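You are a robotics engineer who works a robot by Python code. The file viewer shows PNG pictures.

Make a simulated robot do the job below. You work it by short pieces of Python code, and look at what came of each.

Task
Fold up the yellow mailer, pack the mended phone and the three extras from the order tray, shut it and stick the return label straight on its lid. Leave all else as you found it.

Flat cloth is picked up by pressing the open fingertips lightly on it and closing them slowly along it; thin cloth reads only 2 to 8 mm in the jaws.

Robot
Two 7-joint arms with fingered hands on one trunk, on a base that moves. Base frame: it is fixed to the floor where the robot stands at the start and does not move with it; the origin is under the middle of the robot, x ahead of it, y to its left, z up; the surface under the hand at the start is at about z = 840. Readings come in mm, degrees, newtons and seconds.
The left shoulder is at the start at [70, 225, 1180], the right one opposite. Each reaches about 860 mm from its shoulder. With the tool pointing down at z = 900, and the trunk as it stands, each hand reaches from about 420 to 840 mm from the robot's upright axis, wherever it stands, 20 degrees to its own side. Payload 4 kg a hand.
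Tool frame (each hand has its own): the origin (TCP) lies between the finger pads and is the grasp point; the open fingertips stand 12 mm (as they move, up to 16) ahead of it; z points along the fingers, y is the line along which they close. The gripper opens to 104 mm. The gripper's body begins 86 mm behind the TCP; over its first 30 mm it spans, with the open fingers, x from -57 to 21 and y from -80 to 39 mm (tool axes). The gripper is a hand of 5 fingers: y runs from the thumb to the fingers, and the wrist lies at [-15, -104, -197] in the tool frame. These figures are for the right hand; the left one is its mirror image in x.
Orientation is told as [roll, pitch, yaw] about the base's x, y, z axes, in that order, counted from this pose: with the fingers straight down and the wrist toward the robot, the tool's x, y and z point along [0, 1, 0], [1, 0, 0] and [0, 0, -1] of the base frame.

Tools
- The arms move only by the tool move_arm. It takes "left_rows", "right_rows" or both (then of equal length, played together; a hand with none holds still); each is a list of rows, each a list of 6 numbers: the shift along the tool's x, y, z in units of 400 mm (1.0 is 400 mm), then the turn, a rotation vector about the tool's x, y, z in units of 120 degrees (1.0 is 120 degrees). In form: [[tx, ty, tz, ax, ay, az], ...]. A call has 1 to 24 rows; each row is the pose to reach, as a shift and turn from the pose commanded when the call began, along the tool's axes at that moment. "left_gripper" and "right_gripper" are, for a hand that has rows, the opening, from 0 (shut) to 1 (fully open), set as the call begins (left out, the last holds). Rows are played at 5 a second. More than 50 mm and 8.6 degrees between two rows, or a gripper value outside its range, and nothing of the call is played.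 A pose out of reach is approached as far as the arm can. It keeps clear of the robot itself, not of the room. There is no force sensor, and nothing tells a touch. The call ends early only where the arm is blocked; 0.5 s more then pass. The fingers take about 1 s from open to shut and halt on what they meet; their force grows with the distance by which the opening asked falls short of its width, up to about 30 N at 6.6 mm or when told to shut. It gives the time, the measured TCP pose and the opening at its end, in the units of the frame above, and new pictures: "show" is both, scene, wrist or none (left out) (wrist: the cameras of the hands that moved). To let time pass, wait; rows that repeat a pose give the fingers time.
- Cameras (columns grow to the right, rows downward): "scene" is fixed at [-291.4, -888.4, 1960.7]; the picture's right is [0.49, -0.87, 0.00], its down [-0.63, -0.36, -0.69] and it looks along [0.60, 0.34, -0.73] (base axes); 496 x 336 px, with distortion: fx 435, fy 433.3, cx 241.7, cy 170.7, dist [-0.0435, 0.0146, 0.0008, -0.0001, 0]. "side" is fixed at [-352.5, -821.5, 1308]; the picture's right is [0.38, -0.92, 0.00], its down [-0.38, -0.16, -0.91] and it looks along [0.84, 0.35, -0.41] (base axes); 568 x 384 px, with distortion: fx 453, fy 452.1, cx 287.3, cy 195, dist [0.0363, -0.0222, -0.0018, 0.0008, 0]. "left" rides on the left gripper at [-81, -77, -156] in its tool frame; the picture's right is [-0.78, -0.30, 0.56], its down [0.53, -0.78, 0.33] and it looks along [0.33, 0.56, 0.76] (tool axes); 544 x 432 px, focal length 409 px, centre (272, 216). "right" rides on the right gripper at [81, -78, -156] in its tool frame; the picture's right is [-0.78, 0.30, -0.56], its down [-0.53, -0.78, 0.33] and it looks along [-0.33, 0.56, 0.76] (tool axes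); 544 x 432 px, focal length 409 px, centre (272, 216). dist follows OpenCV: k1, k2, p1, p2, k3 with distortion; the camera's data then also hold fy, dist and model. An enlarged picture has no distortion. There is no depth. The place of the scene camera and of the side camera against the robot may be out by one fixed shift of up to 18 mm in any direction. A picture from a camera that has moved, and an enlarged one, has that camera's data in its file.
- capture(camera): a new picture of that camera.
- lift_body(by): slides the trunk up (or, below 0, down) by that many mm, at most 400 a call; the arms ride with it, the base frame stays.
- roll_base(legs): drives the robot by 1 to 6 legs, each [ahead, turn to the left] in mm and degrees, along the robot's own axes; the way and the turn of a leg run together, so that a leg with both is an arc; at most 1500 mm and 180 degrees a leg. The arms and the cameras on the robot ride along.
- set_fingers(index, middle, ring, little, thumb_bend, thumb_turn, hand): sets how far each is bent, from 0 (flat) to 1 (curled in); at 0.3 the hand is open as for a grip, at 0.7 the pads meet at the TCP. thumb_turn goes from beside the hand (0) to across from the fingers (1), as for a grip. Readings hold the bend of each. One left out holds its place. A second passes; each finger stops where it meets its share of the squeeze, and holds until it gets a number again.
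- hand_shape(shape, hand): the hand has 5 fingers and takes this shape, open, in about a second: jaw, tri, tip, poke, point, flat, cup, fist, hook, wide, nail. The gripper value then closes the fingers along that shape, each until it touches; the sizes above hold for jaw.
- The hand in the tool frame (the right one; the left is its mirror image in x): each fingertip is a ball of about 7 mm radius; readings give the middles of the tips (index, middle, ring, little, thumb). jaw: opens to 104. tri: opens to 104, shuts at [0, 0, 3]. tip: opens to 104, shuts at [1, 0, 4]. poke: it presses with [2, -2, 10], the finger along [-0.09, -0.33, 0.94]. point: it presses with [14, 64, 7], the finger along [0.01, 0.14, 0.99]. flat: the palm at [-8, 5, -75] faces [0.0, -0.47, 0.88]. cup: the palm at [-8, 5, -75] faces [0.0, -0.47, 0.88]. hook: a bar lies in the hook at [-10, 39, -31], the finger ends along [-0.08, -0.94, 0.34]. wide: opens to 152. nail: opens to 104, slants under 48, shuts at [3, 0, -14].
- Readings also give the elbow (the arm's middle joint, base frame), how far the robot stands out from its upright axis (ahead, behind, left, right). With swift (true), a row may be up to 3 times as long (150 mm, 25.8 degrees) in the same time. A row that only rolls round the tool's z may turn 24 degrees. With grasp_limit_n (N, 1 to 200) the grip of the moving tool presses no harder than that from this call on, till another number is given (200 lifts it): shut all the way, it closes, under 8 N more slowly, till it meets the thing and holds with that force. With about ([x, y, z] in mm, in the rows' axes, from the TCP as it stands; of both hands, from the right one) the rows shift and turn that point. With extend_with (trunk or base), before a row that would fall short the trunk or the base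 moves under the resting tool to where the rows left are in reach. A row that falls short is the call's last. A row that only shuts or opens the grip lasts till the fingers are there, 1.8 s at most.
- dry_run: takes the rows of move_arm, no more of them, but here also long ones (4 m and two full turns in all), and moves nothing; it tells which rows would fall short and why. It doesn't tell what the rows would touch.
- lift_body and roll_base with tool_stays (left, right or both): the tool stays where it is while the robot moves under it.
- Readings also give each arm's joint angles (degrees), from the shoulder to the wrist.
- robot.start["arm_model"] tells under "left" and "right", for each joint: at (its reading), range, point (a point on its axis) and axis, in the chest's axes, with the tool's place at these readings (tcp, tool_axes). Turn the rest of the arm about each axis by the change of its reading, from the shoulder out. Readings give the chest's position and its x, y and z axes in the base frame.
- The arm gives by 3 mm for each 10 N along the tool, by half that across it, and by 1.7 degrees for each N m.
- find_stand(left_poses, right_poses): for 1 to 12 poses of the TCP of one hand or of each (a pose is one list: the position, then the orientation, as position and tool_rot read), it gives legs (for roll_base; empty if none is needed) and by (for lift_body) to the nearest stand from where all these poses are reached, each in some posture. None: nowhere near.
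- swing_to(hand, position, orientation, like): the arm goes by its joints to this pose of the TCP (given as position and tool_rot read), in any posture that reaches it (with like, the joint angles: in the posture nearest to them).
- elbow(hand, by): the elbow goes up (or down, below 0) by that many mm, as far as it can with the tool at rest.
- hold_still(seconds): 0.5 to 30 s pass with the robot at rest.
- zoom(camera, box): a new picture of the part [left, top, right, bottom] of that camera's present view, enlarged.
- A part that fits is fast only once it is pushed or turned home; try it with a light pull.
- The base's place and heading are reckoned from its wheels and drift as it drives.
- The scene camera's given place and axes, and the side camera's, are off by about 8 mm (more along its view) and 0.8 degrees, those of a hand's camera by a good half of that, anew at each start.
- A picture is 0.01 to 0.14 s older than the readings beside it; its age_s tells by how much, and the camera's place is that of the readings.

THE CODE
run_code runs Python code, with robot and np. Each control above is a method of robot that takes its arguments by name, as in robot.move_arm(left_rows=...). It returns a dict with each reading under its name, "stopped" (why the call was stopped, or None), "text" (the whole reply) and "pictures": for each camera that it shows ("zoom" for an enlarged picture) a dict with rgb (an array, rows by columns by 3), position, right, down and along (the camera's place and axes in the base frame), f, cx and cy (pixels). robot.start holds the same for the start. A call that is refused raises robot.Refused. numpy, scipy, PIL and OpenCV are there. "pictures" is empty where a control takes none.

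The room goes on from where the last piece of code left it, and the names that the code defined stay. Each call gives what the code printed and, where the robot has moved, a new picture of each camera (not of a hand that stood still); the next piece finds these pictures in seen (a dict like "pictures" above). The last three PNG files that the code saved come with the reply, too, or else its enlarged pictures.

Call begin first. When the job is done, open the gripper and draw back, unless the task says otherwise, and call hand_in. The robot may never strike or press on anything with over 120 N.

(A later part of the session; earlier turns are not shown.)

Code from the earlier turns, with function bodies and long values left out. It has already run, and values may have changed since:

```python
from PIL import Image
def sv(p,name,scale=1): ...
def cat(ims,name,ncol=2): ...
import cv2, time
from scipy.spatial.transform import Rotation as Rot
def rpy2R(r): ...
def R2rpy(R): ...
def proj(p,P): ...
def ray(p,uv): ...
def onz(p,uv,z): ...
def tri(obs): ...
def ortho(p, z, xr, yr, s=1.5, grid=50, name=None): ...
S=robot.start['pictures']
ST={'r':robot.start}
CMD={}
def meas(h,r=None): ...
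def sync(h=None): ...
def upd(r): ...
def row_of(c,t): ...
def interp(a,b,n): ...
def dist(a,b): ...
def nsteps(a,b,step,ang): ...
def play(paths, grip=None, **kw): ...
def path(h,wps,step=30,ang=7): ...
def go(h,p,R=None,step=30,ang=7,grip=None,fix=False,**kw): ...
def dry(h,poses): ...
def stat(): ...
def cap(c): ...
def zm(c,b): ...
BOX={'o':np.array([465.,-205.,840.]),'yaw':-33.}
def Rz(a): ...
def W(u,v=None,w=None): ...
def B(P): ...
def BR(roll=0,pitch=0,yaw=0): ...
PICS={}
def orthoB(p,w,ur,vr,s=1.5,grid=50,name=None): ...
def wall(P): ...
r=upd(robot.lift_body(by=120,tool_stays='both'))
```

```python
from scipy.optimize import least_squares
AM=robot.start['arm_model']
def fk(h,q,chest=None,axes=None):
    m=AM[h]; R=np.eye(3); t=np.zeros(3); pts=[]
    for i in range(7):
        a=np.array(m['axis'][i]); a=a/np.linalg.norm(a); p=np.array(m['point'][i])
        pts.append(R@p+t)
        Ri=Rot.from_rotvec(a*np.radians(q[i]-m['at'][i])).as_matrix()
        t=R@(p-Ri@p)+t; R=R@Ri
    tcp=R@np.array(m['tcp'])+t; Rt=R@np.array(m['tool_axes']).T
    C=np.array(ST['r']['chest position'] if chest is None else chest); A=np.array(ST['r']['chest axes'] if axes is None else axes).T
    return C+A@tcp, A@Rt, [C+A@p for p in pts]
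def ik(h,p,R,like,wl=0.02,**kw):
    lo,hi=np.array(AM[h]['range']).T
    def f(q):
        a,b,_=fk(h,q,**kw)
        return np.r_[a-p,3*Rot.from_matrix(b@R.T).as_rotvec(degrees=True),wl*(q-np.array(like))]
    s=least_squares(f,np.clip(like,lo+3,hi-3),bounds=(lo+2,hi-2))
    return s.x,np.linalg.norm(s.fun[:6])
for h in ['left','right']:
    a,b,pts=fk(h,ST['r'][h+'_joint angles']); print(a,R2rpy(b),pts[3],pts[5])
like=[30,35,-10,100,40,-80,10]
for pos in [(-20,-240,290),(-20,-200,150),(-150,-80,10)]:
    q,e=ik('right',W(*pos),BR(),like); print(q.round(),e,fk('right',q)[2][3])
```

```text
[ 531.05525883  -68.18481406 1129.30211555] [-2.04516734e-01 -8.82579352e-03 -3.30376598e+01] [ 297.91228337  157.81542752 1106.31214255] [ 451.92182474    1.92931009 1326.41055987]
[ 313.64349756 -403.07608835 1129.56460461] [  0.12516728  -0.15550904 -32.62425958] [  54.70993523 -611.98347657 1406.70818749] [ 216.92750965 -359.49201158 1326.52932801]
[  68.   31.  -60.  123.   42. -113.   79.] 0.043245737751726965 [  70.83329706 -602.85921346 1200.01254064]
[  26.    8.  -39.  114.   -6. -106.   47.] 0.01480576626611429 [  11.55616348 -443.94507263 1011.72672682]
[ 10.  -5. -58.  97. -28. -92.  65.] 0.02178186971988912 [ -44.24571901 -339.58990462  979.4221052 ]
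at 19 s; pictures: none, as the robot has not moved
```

```python
def swing(h,p,R,like=None):
    a=dict(hand=h,position=[float(x) for x in p],orientation=[float(x) for x in R2rpy(R)])
    if like is not None: a['like']=[float(x) for x in like]
    r=upd(robot.swing_to(**a)); sync(h); return r
def shape(h,s):
    r=upd(robot.hand_shape(shape=s,hand=h)); return r
def grip(h,g,n=1,**kw):
    return play({h:[CMD[h]]*n},grip={h:g},**kw)
def fingers(h,**kw):
    return upd(robot.set_fingers(hand=h,**kw))
def tips(h):
    p,R=meas(h); return np.array(ST['r'][h+'_fingertips'])@R.T+p
q,e=ik('right',W(-20,-220,200),BR(),[40,35,-30,110,20,-100,40]); print(q,e,fk('right',q)[2][3])
swing('right',W(-20,-220,200),BR(),q)
stat()
r=shape('right','nail'); print(r['right_fingertips'],r['right_bend'],r['right_gripper_width'])
ims=[]
for g in [1.0,0.45,0.3,0.15,0.0]:
    grip('right',g); r=ST['r']; print(g,r['right_fingertips'],r['right_bend'],r['right_gripper_width'])
    c=proj(S['side'],meas('right')[0]+[0,0,25])
    ims.append(zm('side',[c[0]-48,c[1]-32,c[0]+48,c[1]+32])['rgb'])
    if g==0.3: z2=zm('right',[220,150,420,350])
cat(ims+[z2['rgb']],'a.png')
```

```text
[  37.99397129   16.71859309  -44.29212824  119.39211774    9.08512182
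 -113.           56.69881362] 0.008556486556367008 [  38.02464057 -509.66214069 1056.64899824]
left [530.5, -67.7, 1129.8] [-0.2, 0.0, -32.9] w 103.9 j [41.0, 34.6, -9.8, 107.9, 42.4, -101.5, 11.4] elb [297.2, 156.9, 1106.2] err [0.1 0.  0.7]
right [322.8, -388.0, 1038.9] [-0.2, 0.0, -33.3] w 103.7 j [46.7, 23.7, -54.4, 119.3, 19.4, -110.3, 68.5] elb [48.2, -553.1, 1097.2] err [0. 0. 0.]
base [-105.3, -120.5, -22.4] chest [-102.4, -120.5, 1300.2] t 24.2
[[1.3, 58.1, 2.6], [-8.8, -3.5, -45.6], [-24.9, -7.7, -52.3], [-36.8, -8.6, -55.8], [0.1, -59.3, 2.1]] [0.31, 0.92, 0.93, 0.92, 0.3, 0.97] 103.2
1.0 [[-0.2, 57.8, 2.5], [-8.8, -2.3, -46.6], [-25.5, -8.3, -55.5], [-37.1, -7.7, -62.1], [-0.4, -59.6, 1.5]] [0.3, 0.93, 0.95, 0.96, 0.3, 0.97] 104.1
0.45 [[1.0, 28.1, -13.6], [-9.1, -4.1, -47.1], [-24.8, -7.6, -55.7], [-36.3, -8.6, -62.7], [0.6, -29.1, -14.3]] [0.64, 0.93, 0.95, 0.96, 0.39, 1.0] 42.8
0.3 [[1.5, 21.0, -13.8], [-8.4, -4.3, -47.2], [-25.4, -7.1, -54.8], [-36.3, -8.6, -62.7], [1.9, -23.5, -14.5]] [0.7, 0.93, 0.95, 0.96, 0.5, 1.0] 31.8
0.15 [[3.0, 14.4, -13.0], [-8.4, -4.3, -47.2], [-25.4, -7.1, -54.8], [-36.0, -7.9, -61.2], [2.0, -16.2, -14.8]] [0.73, 0.93, 0.95, 0.96, 0.5, 1.0] 15.5
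0.0 [[5.1, 5.4, -12.3], [-8.4, -4.3, -47.2], [-25.4, -7.1, -54.8], [-36.0, -7.9, -61.2], [1.9, -8.1, -15.2]] [0.76, 0.93, 0.95, 0.96, 0.51, 1.0] 0.2
at 31 s; pictures: scene, right, side, a.png
```

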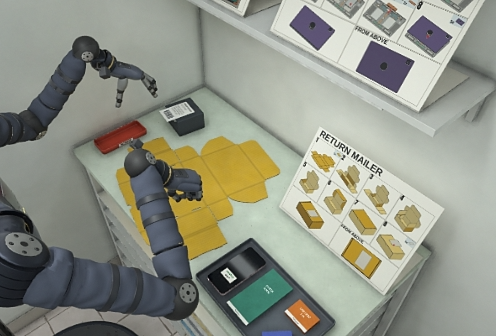

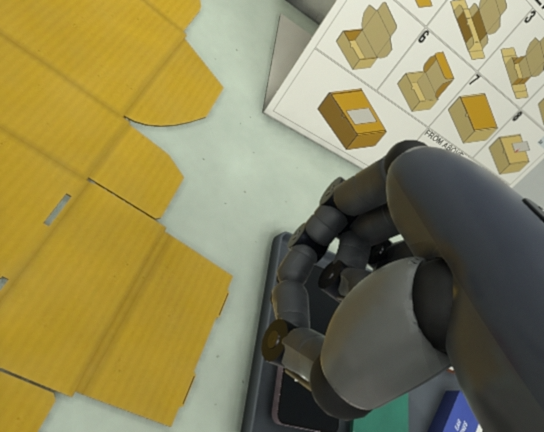

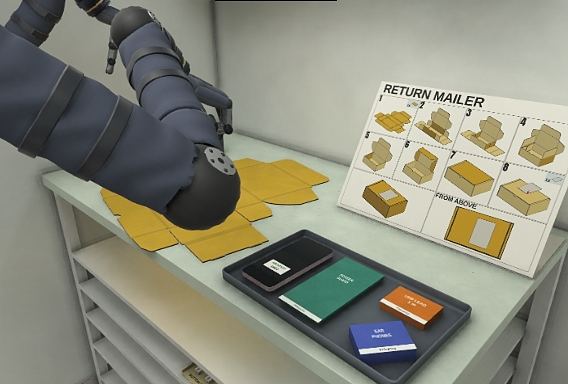

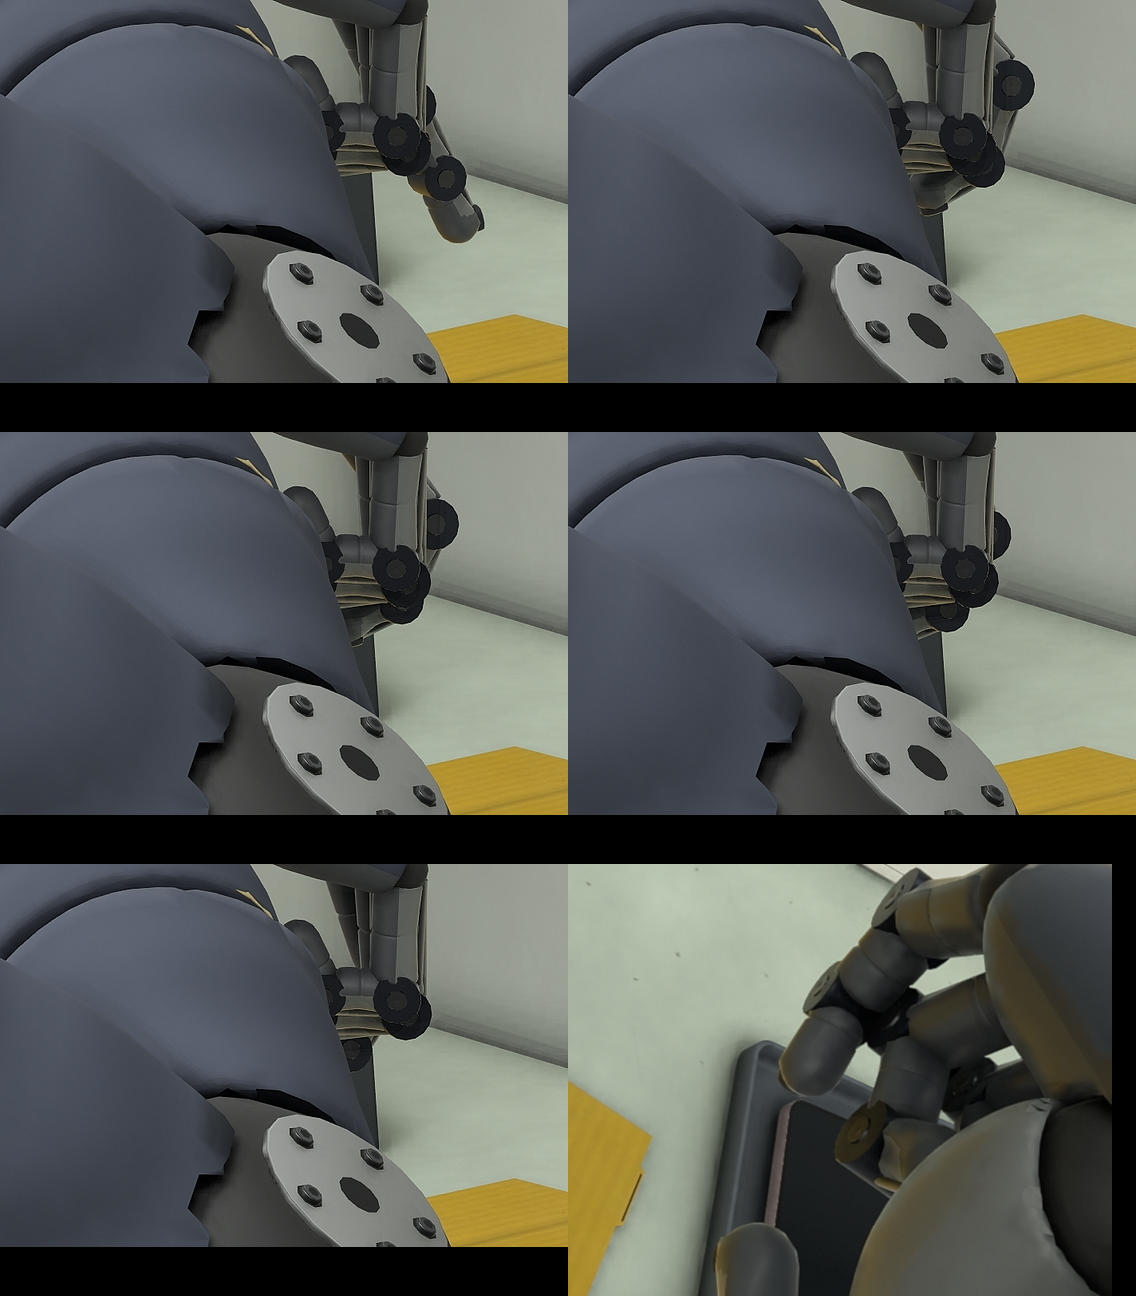

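```python
r=upd(robot.elbow(hand='right',by=200)); stat()
go('right',W(-20,-220,100),BR(yaw=0))
stat()
ims=[]
for g in [0.45,0.3,0.15,0.0]:
    grip('right',g); r=ST['r']
    c=proj(S['side'],meas('right')[0]+[0,0,25])
    ims.append(zm('side',[c[0]-36,c[1]-24,c[0]+36,c[1]+24])['rgb'])
cat(ims,'a.png')
```

```text
left [530.8, -67.8, 1130.1] [-0.2, 0.0, -32.9] w 103.9 j [41.6, 34.6, -9.8, 107.8, 42.5, -101.9, 11.5] elb [301.4, 157.5, 1104.6] err [ 0.4 -0.1  1. ]
right [323.3, -387.8, 1039.1] [0.1, 0.1, -33.1] w 0.2 j [89.0, 32.3, -100.3, 119.4, 47.5, -87.8, 102.1] elb [82.0, -612.2, 1285.8] err [0.5 0.2 0.2]
base [-105.3, -120.5, -22.4] chest [-102.2, -120.2, 1296.2] t 32.9
left [530.7, -67.5, 1129.6] [-0.2, 0.0, -32.9] w 103.9 j [40.6, 34.6, -9.7, 107.9, 42.2, -101.1, 11.3] elb [298.7, 159.3, 1110.2] err [0.3 0.2 0.5]
right [325.3, -388.8, 941.0] [0.3, 0.0, -33.3] w 0.2 j [77.8, 30.1, -107.2, 112.3, 33.5, -80.7, 106.3] elb [84.9, -602.8, 1236.1] err [ 1.1 -0.5  1. ]
base [-105.3, -120.5, -22.4] chest [-102.1, -119.9, 1302.9] t 34.3
at 39 s; pictures: scene, right, side, a.png
```

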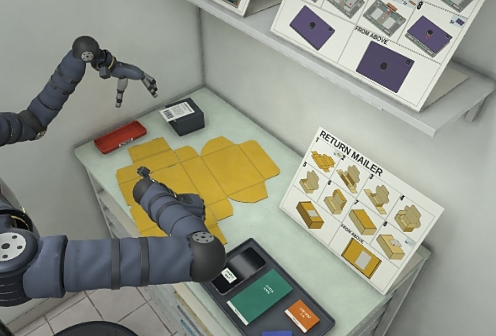

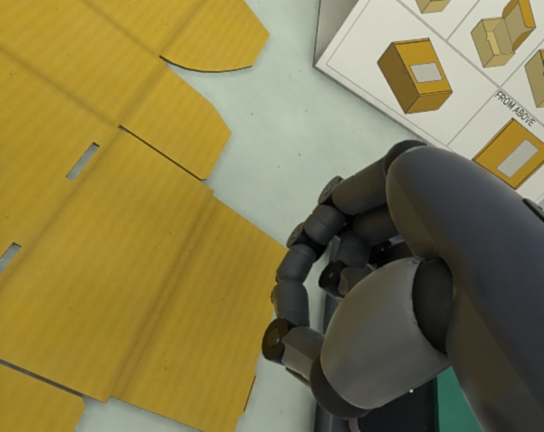

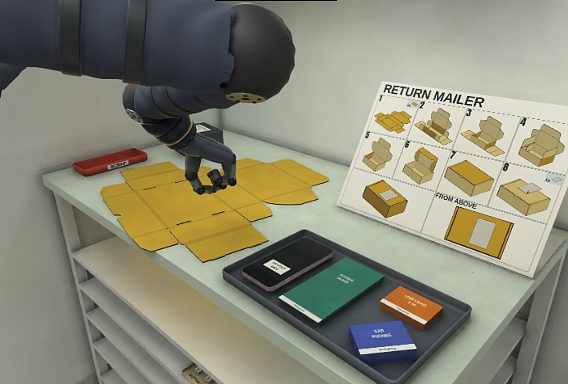

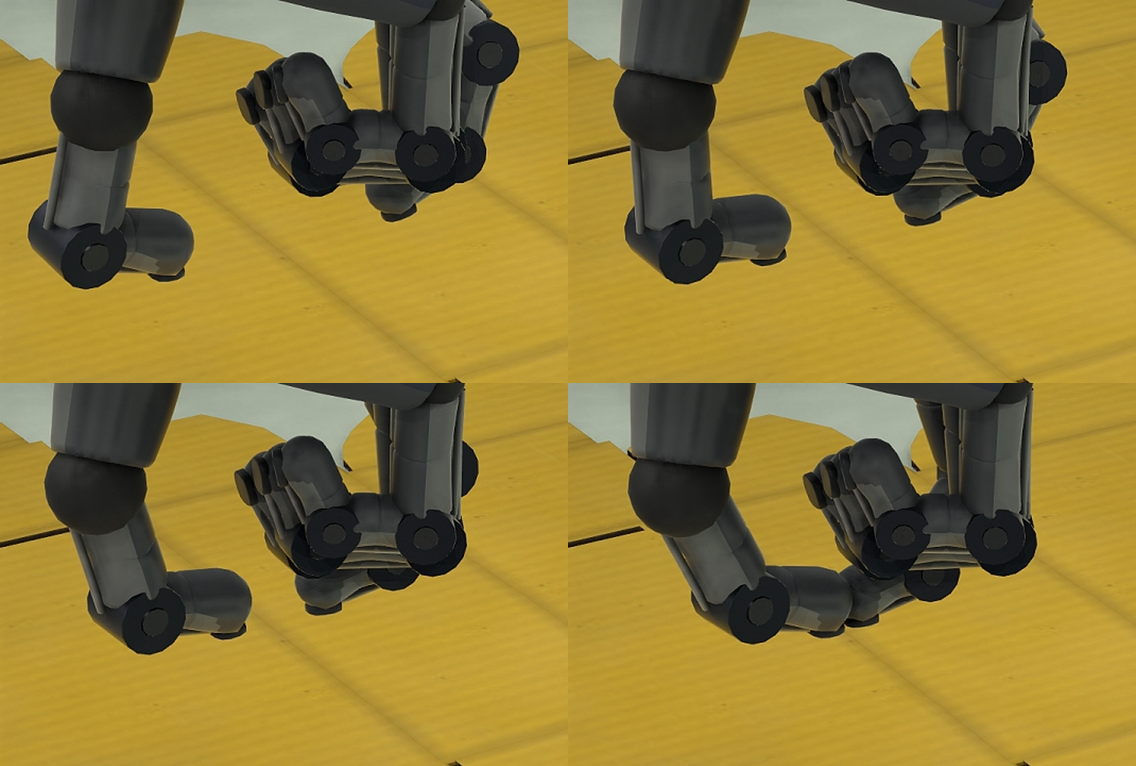

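```python
PICS['r2']=seen['right']
print(B(ST['r']['chest position']), 'shoulders',B(fk('left',ST['r']['left_joint angles'])[2][1]),B(fk('right',ST['r']['right_joint angles'])[2][1]))
def scan(h,p,R,chest=None):
    like=np.array(ST['r'][h+'_joint angles'],float)
    out=[]
    for j3 in [30,0,-30,-60,-90,-120]:
        lo,hi=np.array(AM[h]['range']).T
        def f(q):
            a,b,_=fk(h,q,chest=chest)
            return np.r_[a-p,3*Rot.from_matrix(b@R.T).as_rotvec(degrees=True),0.3*(q[2]-j3)]
        l=np.array([30,30,j3,100,20,-80,-j3*0.8]);
        s=least_squares(f,l,bounds=(lo+1,hi-1))
        e=fk(h,s.x,chest=chest)[2][3]
        print(h,s.x.round(),'err',np.linalg.norm(s.fun[:6]).round(1),'elb',B(e).round(),'wall',wall(e).round())
for yaw in [-45,-90]:
    print(yaw); scan('left',W(0,80,12),BR(yaw=yaw))
print('right front'); scan('right',W(-135,-70,0),BR())
```

```text
[-523.80482574 -229.1548734   462.9       ] shoulders [-497.49266163    5.23629108  462.86113406] [-413.09279844 -436.77114533  463.01147462]
-45
left [ 29. -11.  30.  77.  13. -91. -79.] err 0.0 elb [-316.  -14.  187.] wall 372.0
left [ 24.  10.  -0.  77.  41. -80. -58.] err 0.0 elb [-363.   91.  173.] wall 260.0
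left [ 29.  30. -30.  77.  63. -63. -44.] err 0.0 elb [-373.  189.  218.] wall 162.0
left [ 43.  42. -60.  77.  80. -47. -37.] err 0.0 elb [-355.  242.  282.] wall 113.0
left [ 61.  45. -90.  77.  97. -33. -37.] err 0.0 elb [-326.  261.  343.] wall 101.0
left [  79.   42. -120.   77.  125.  -19.  -49.] err 0.0 elb [-289.  255.  402.] wall 115.0
-90
left [  44.   -4.   30.   49.   10. -106. -116.] err 0.0 elb [-257.   37.  238.] wall 335.0
left [  41.    8.   -0.   49.   42. -100. -103.] err 0.0 elb [-282.   95.  229.] wall 273.0
left [ 44.  21. -30.  49.  72. -89. -96.] err 0.0 elb [-291.  153.  251.] wall 214.0
left [ 53.  29. -60.  49.  97. -76. -95.] err 0.0 elb [-284.  191.  292.] wall 178.0
left [ 65.  31. -90.  49. 123. -66. -99.] err 0.0 elb [-267.  207.  338.] wall 167.0
left [  76.   29. -120.   49.  151.  -58. -108.] err 0.0 elb [-242.  199.  383.] wall 180.0
right front
right [ -6. -22. -37.  92. -47. -73.  46.] err 1.6 elb [-455. -308.  162.] wall 629.0
right [ -6. -22. -37.  92. -47. -73.  46.] err 0.9 elb [-454. -307.  162.] wall 629.0
right [ -6. -22. -37.  92. -48. -74.  46.] err 0.2 elb [-454. -307.  162.] wall 629.0
right [ 14.  -5. -60.  92. -25. -90.  69.] err 0.0 elb [-334. -377.  148.] wall 723.0
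right [ 42.   3. -90.  92.   5. -96.  99.] err 0.0 elb [-198. -392.  216.] wall 767.0
right [  69.   -5. -120.   92.   34.  -85.  127.] err 0.0 elb [-124. -337.  338.] wall 728.0
at 39 s; pictures: none, as the robot has not moved
```

```python
def elb(): return round(float(wall(ST['r']['left_elbow'])))
grip('right',0.45)
go('right',W(-170,-150,130),BR(),fix=True)
go('left',W(0,80,180),BR(yaw=-20)); print(elb())
go('left',W(0,80,90),BR(yaw=-60)); print(elb())
go('left',W(0,80,25),BR(yaw=-90),fix=True); print(elb())
def probe(h,ws,uv=None,thr=1.2):
    q=B(CMD[h][0]); e0=None
    for w in ws:
        go(h,W(q[0],q[1],w)); m=B(meas(h)[0]); e=m[2]-w
        T=B(tips(h))
        print(w,'meas',m.round(1),'e',round(e,1),'tips w',T[:,2].round(1),'rot',ST['r'][h+'_tool_rot'])
        if e0 is None: e0=e
        if e-e0>thr: break
probe('left',[22,20,18,17,16,15,14,13,12,11,10,9,8])
stat()
```

```text
166
168
206
22 meas [-0.3 78.7 22.1] e 0.1 tips w [19.2 17.7 21.4 41.8 19.8] rot [0.1, 0.2, -123.1]
20 meas [ 1.6 80.  20.4] e 0.4 tips w [17.5 16.  19.7 40.1 18.1] rot [0.1, 0.2, -123.1]
18 meas [ 0.7 80.2 17.8] e -0.2 tips w [14.9 13.4 17.1 37.5 15.5] rot [0.1, 0.2, -123.1]
17 meas [-0.6 79.9 16.2] e -0.8 tips w [13.3 11.8 15.5 35.9 13.9] rot [0.1, 0.2, -123.1]
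16 meas [-0.2 80.1 15.7] e -0.3 tips w [12.8 11.3 15.  35.4 13.4] rot [0.1, 0.2, -123.1]
15 meas [-0.2 80.  15.6] e 0.6 tips w [12.7 11.2 14.9 35.3 13.3] rot [0.1, 0.2, -123.1]
14 meas [ 0.7 79.5 15. ] e 1.0 tips w [12.1 10.6 14.3 34.7 12.7] rot [0.1, 0.2, -123.1]
13 meas [ 0.4 79.7 14.5] e 1.5 tips w [11.7 10.2 14.  34.4 12.1] rot [0.2, 0.1, -123.0]
left [505.4, -148.7, 854.5] [0.2, 0.1, -123.0] w 103.7 j [44.4, 21.5, -31.3, 50.1, 73.0, -88.2, -94.9] elb [301.9, 75.3, 1088.7] err [ 0.2 -0.5  1.5]
right [237.6, -247.3, 970.7] [0.3, -0.1, -33.1] w 47.0 j [73.8, 10.2, -105.2, 124.7, 36.7, -107.3, 125.3] elb [152.0, -513.6, 1204.3] err [0.6 0.3 0.7]
base [-105.3, -120.5, -22.4] chest [-102.7, -120.4, 1301.6] t 51.7
at 52 s; pictures: scene, right, left, side
```

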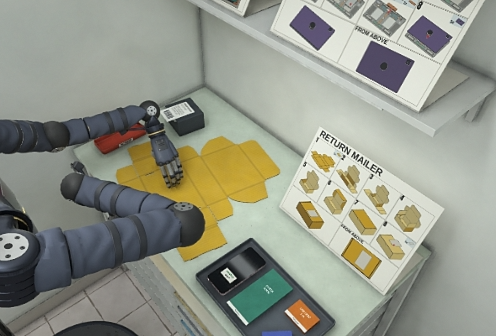

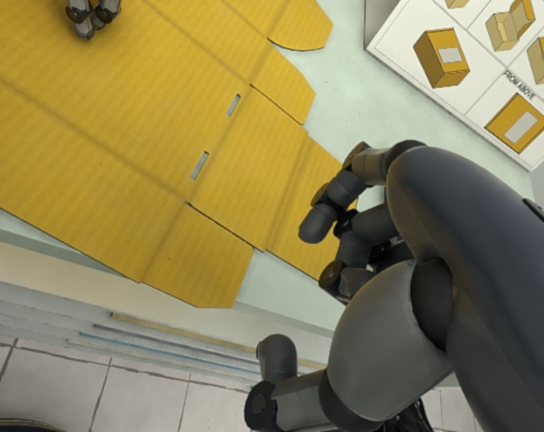

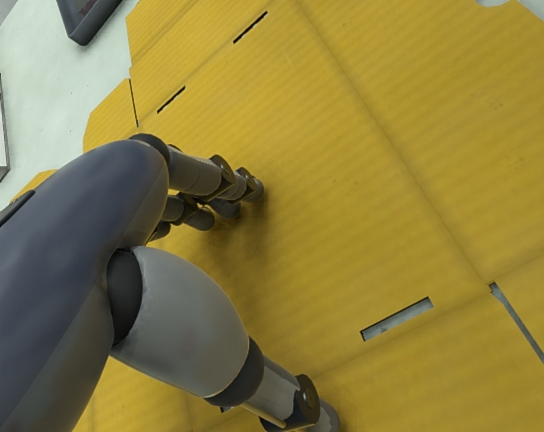

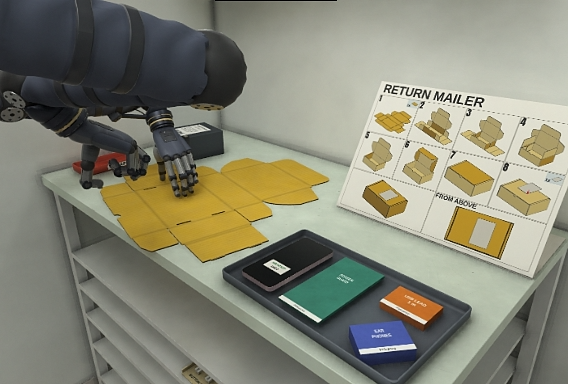

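```python
PICS['r3']=seen['right']
go('left',W(0,80,11)); print(B(meas('left')[0]),B(tips('left')).round(1))
# blank outline (half, v>=0), flat
HALF=[(-152,0),(-152,115.5),(-150,160),(-138,188),(-79,188),(-79,118.5),(-78,196),(-73,196),(-71,278.5),(71,278.5),(73,196),(78,196),(78,118.5),(79,188),(136,188),(148,160),(153,115.5),(156,107.5),(220,174.5),(273,174.5),(296,107.5),(303,107.5),(303,102),(355,102),(374,85),(374,0)]
a=orthoB(PICS['r3'],3.5,(-200,100),(-300,60),2.6,25,'a.png')
```

```text
[ 0.83337812 80.21848528 13.2       ] [[ -4.3  22.2  10.9]
 [ 12.5  21.5   9.5]
 [ 29.7  20.   13.3]
 [ 44.6  23.   33.6]
 [  0.5 139.1  10.3]]
at 52 s; pictures: scene, side, a.png
```

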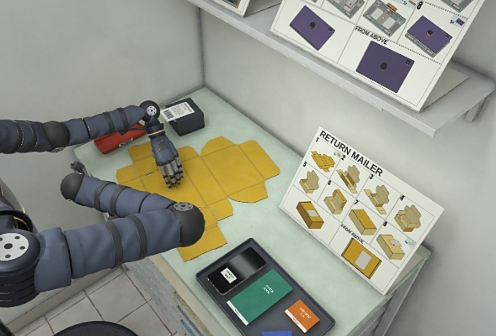

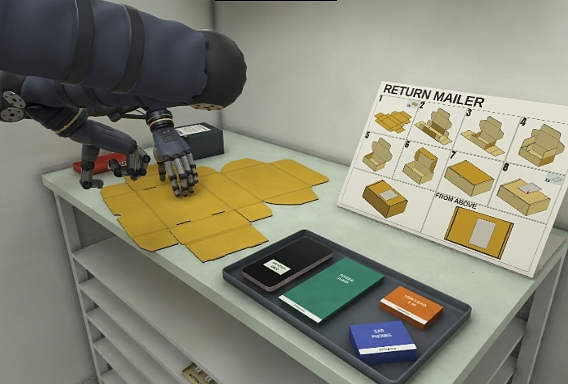

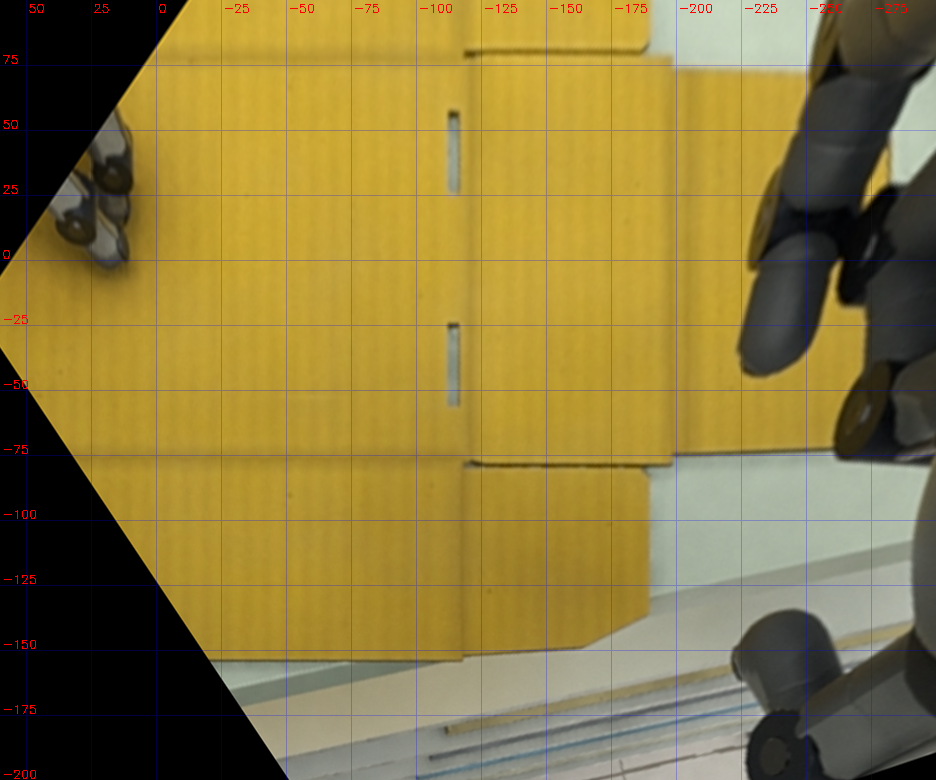

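```python
r=fingers('right',index=0.95); print(r['right_fingertips'],r['right_bend'])
def tipgo(h,i,P,R=None,off=None,**kw):
    if R is None: R=CMD[h][1]
    t=np.array(ST['r'][h+'_fingertips'][i]) if off is None else np.array(off)
    return go(h,np.asarray(P)-R@t,R,**kw)
TH=np.array(ST['r']['right_fingertips'][4])
tipgo('right',4,W(-165,-28,40),BR(),off=TH,fix=True)
tipgo('right',4,W(-165,-28,14),BR(),off=TH,fix=True)
def look(cam,P,half=40,asp=1.48):
    p=S[cam] if cam in('side','scene') else cap(cam)
    c=proj(p,P); 
    return zm(cam,[c[0]-half,c[1]-half/asp,c[0]+half,c[1]+half/asp])
print(B(tips('right')).round(1))
stat()
cat([look('side',W(-160,-28,10),40)['rgb'],look('right',W(-160,-28,10),80)['rgb']],'a.png')
```

```text
[[5.5, -2.2, -30.8], [-8.1, -3.9, -46.3], [-25.0, -7.6, -55.1], [-35.8, -7.3, -61.8], [1.0, -31.2, -15.2]] [0.84, 0.93, 0.95, 0.96, 0.39, 1.0]
[[-146.5  -25.1   48. ]
 [-138.   -38.5   45. ]
 [-141.8  -55.4   53.9]
 [-141.5  -66.2   60.6]
 [-165.4  -29.4   14. ]]
left [505.7, -148.8, 853.3] [0.3, -0.5, -122.9] w 103.8 j [44.4, 21.3, -31.0, 49.5, 73.3, -88.1, -95.5] elb [301.8, 75.0, 1089.7] err [ 0.5 -0.6  2.3]
right [332.3, -167.3, 838.7] [-0.2, 0.2, -33.5] w 24.7 j [49.5, -4.9, -97.2, 83.1, 14.6, -93.1, 105.5] elb [123.3, -405.7, 1085.8] err [-1.2 -1.1 -0.1]
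base [-105.3, -120.5, -22.4] chest [-102.4, -121.3, 1301.1] t 57.0
at 57 s; pictures: scene, right, side, a.png
```

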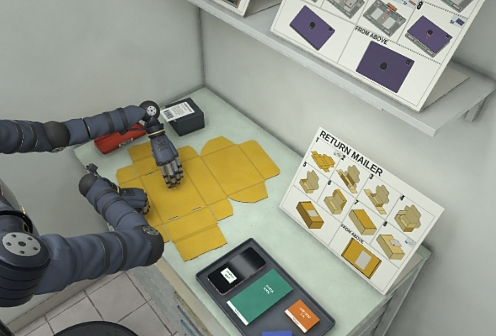

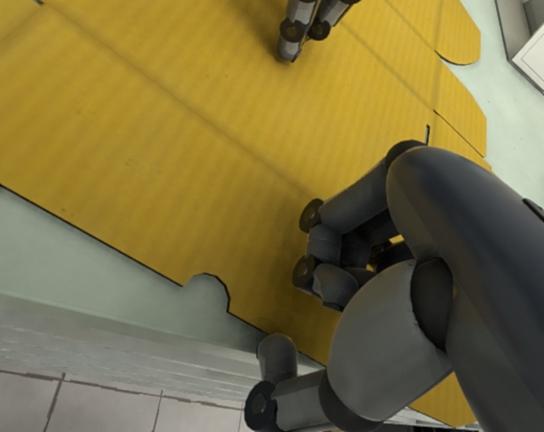

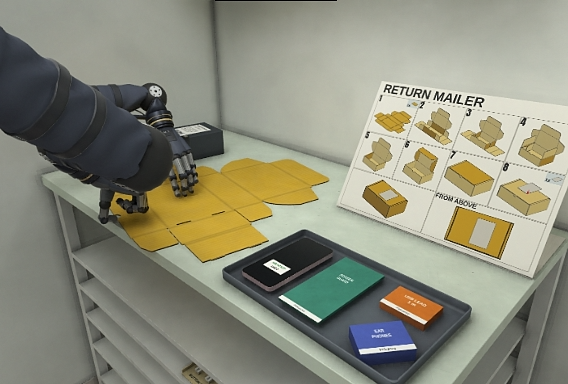

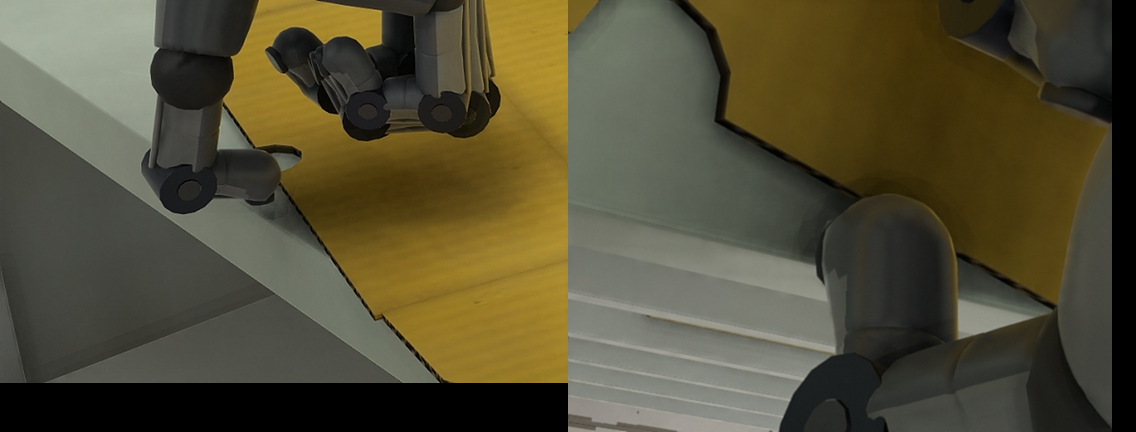

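```python
def tprobe(h,i,off,pts,R=None,thr=1.2,ax=2):
    e0=None
    for q in pts:
        tipgo(h,i,W(*q),R,off=off); T=B(tips(h))[i]; e=T-np.array(q)
        print(q,'tip',T.round(1),'e',e.round(1),'tcp e',(B(meas(h)[0])-B(CMD[h][0])).round(1))
        if e0 is None: e0=e
        if abs(e[ax]-e0[ax])>thr: break
tprobe('right',4,TH,[(-163,-28,w) for w in [12,11,10,9,8,7,6]],thr=1.5)
cat([look('side',W(-160,-28,10),30)['rgb'],look('right',W(-160,-28,10),80)['rgb']],'a.png')
```

```text
(-163, -28, 12) tip [-164.3  -28.3   13.7] e [-1.3 -0.3  1.7] tcp e [-1.4 -0.5  1.6]
(-163, -28, 11) tip [-164.4  -28.4   12.1] e [-1.4 -0.4  1.1] tcp e [-1.4 -0.6  1. ]
(-163, -28, 10) tip [-164.4  -28.3   11.9] e [-1.4 -0.3  1.9] tcp e [-1.5 -0.5  1.8]
(-163, -28, 9) tip [-164.3  -28.     9.1] e [-1.3  0.   0.1] tcp e [-1.3 -0.2  0. ]
at 59 s; pictures: scene, right, side, a.png
```

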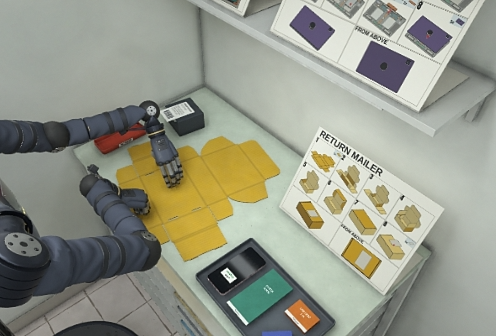

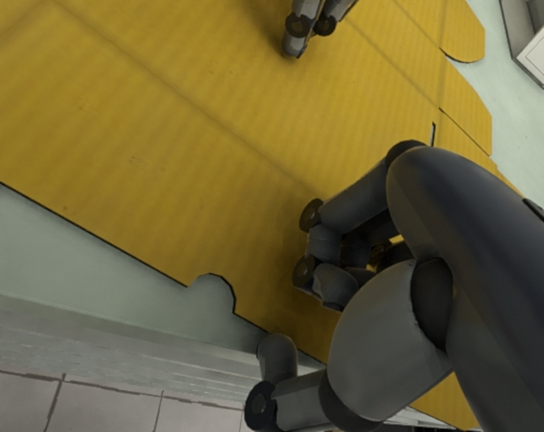

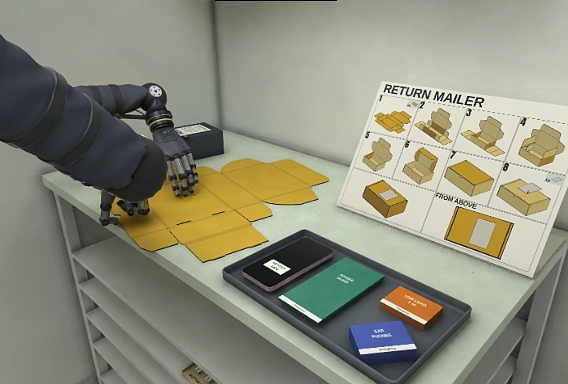

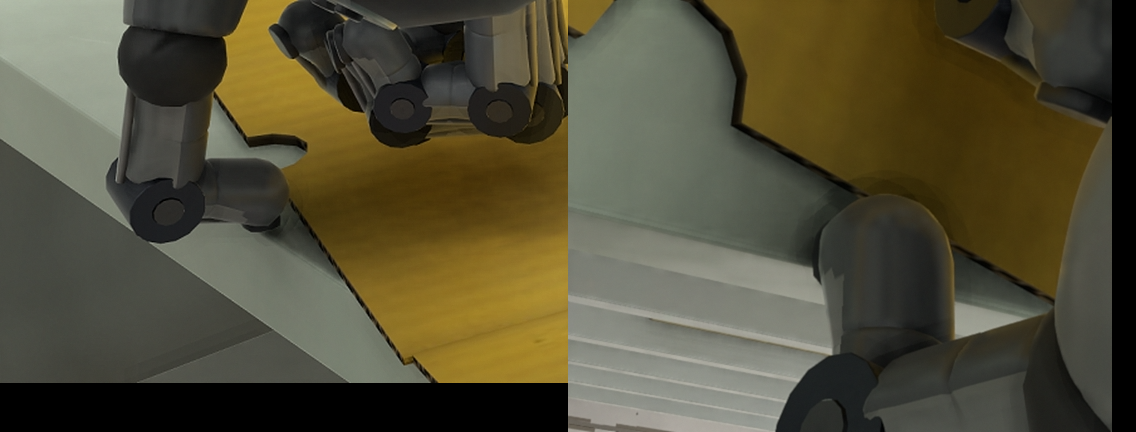

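```python
tprobe('right',4,TH,[(-162,-28,8),(-162,-28,7),(-162,-28,6),(-160,-28,6),(-158,-28,6),(-156,-28,6),(-154,-28,6),(-152,-28,6)],thr=4)
print(ST['r']['right_fingertips'],ST['r']['right_bend'])
cat([look('side',W(-160,-28,10),30)['rgb'],look('right',W(-160,-28,10),80)['rgb']],'a.png')
```

```text
(-162, -28, 8) tip [-164.8  -28.     7.8] e [-2.8 -0.  -0.2] tcp e [-2.9  0.9  0.1]
(-162, -28, 7) tip [-165.8  -28.1    7.8] e [-3.8 -0.1  0.8] tcp e [-4.3 -0.8  0.3]
(-162, -28, 6) tip [-166.6  -29.1    7.5] e [-4.6 -1.1  1.5] tcp e [-4.4 -0.3  1.2]
(-160, -28, 6) tip [-164.3  -29.3    9.7] e [-4.3 -1.3  3.7] tcp e [-4.1 -0.5  3.4]
(-158, -28, 6) tip [-162.1  -26.5    7.8] e [-4.1  1.5  1.8] tcp e [-4.2  0.9  1.5]
(-156, -28, 6) tip [-162.6  -27.3    6.7] e [-6.6  0.7  0.7] tcp e [-5.8  0.9  1.6]
(-154, -28, 6) tip [-159.5  -27.7    9.8] e [-5.5  0.3  3.8] tcp e [-4.6  0.4  4.7]
[[5.3, -12.5, -49.3], [-8.1, -3.9, -46.3], [-25.0, -7.6, -55.1], [-35.8, -7.3, -61.8], [0.6, -32.1, -14.1]] [0.95, 0.93, 0.95, 0.96, 0.38, 1.0]
at 62 s; pictures: scene, right, side, a.png
```

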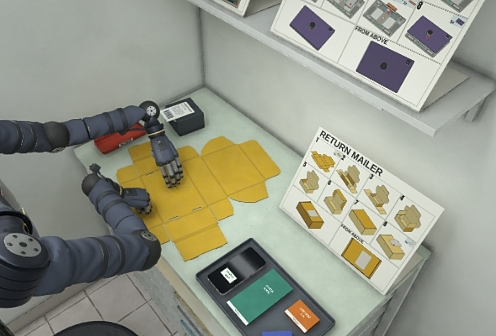

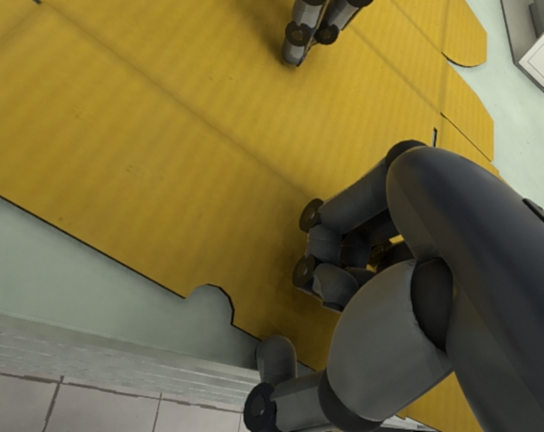

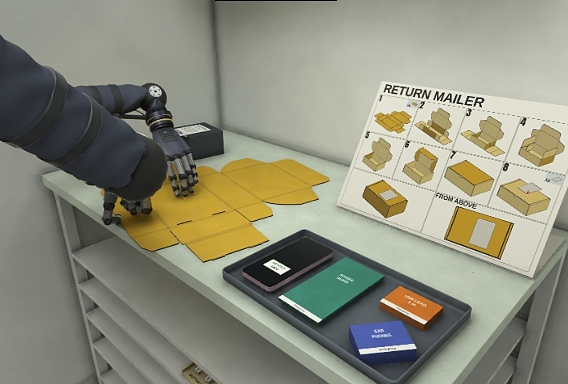

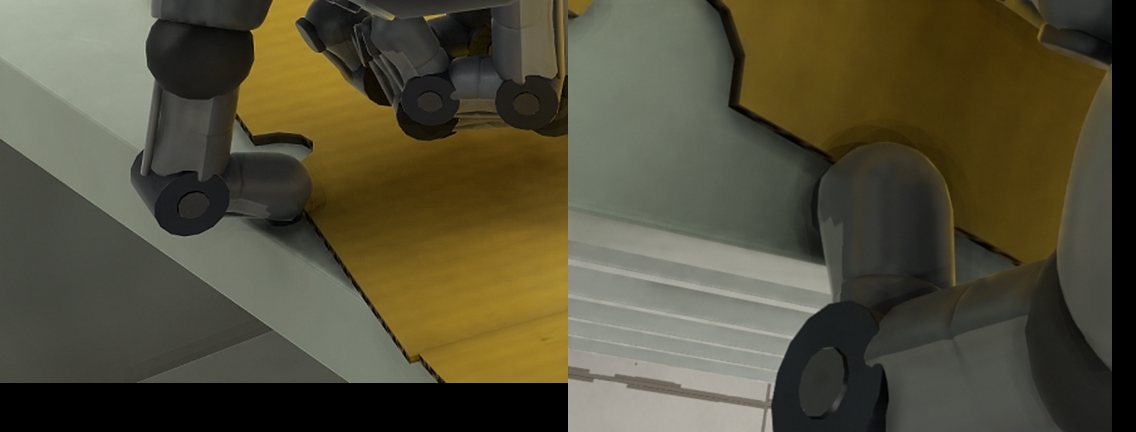

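```python
tprobe('right',4,TH,[(-154,-28,9),(-154,-28,12),(-154,-28,15),(-154,-28,18)],thr=10)
cat([look('side',W(-160,-28,10),30)['rgb'],look('right',W(-160,-28,10),80)['rgb']],'a.png')
```

```text
(-154, -28, 9) tip [-157.   -27.3    7.7] e [-3.   0.7 -1.3] tcp e [-2.2  0.8 -0.3]
(-154, -28, 12) tip [-158.   -28.7   10.9] e [-4.  -0.7 -1.1] tcp e [-3.1 -0.6  0. ]
(-154, -28, 15) tip [-156.8  -27.9   14.4] e [-2.8  0.1 -0.6] tcp e [-1.9  0.2  0.5]
(-154, -28, 18) tip [-155.4  -27.6   16.7] e [-1.4  0.4 -1.3] tcp e [-1.4 -0.1 -0.7]
at 65 s; pictures: scene, right, side, a.png
```

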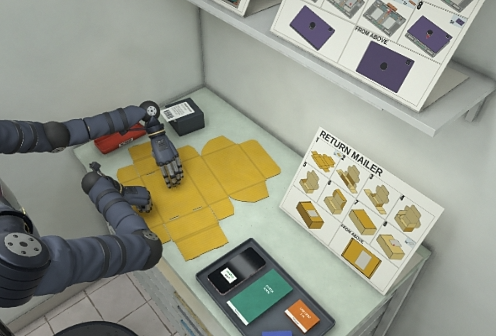

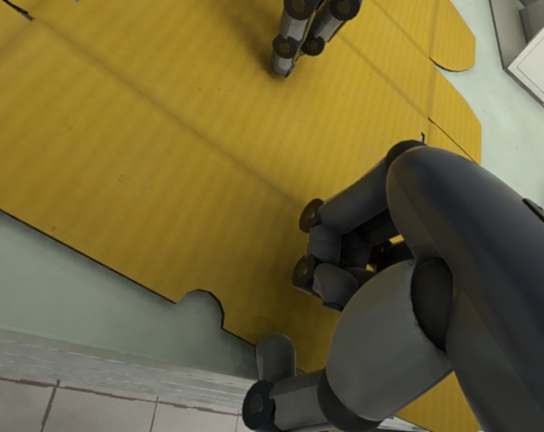

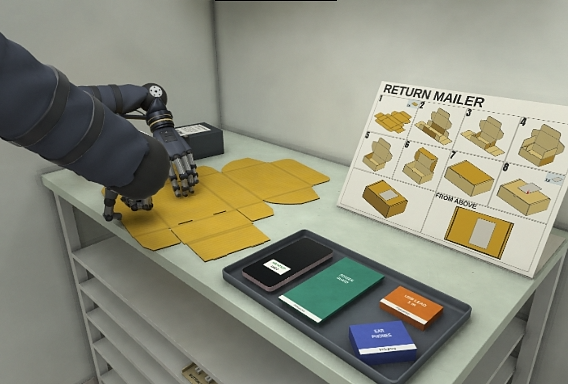

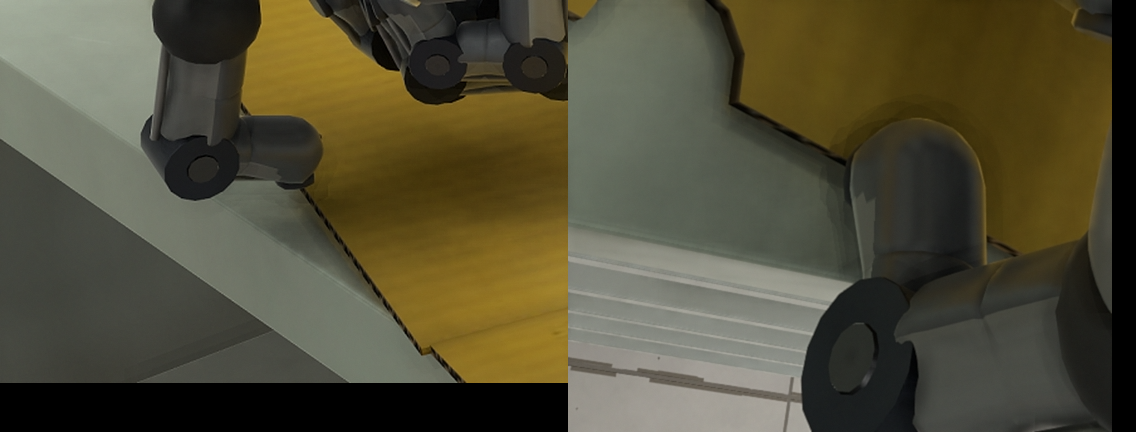

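```python
def arcF(a,r,v): return (-76-r*np.cos(np.radians(a)),v,2+r*np.sin(np.radians(a)))
tprobe('right',4,TH,[tuple(np.round(arcF(a,78,-28),1)) for a in [15,20,25,30,35,40,45]],thr=10)
cat([look('side',W(-130,-28,40),50)['rgb'],look('right',W(-130,-28,50),120)['rgb']],'a.png')
```

```text
(np.float64(-151.3), np.float64(-28.0), np.float64(22.2)) tip [-154.   -28.1   21.5] e [-2.7 -0.1 -0.7] tcp e [-2.7 -0.6 -0.2]
(np.float64(-149.3), np.float64(-28.0), np.float64(28.7)) tip [-150.5  -27.9   29.8] e [-1.2  0.1  1.1] tcp e [-1.2 -0.3  1.6]
(np.float64(-146.7), np.float64(-28.0), np.float64(35.0)) tip [-149.   -27.5   35.9] e [-2.3  0.5  0.9] tcp e [-2.3  0.   1.4]
(np.float64(-143.5), np.float64(-28.0), np.float64(41.0)) tip [-145.2  -28.7   40.2] e [-1.7 -0.7 -0.8] tcp e [-1.7 -1.3 -0.3]
(np.float64(-139.9), np.float64(-28.0), np.float64(46.7)) tip [-141.1  -29.2   46.2] e [-1.2 -1.2 -0.5] tcp e [-1.2 -1.6  0. ]
(np.float64(-135.8), np.float64(-28.0), np.float64(52.1)) tip [-137.   -28.1   52.3] e [-1.2 -0.1  0.2] tcp e [-1.2 -0.5  0.7]
(np.float64(-131.2), np.float64(-28.0), np.float64(57.2)) tip [-132.3  -28.3   59. ] e [-1.1 -0.3  1.8] tcp e [-1.1 -0.7  2.3]
at 69 s; pictures: scene, right, side, a.png
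```

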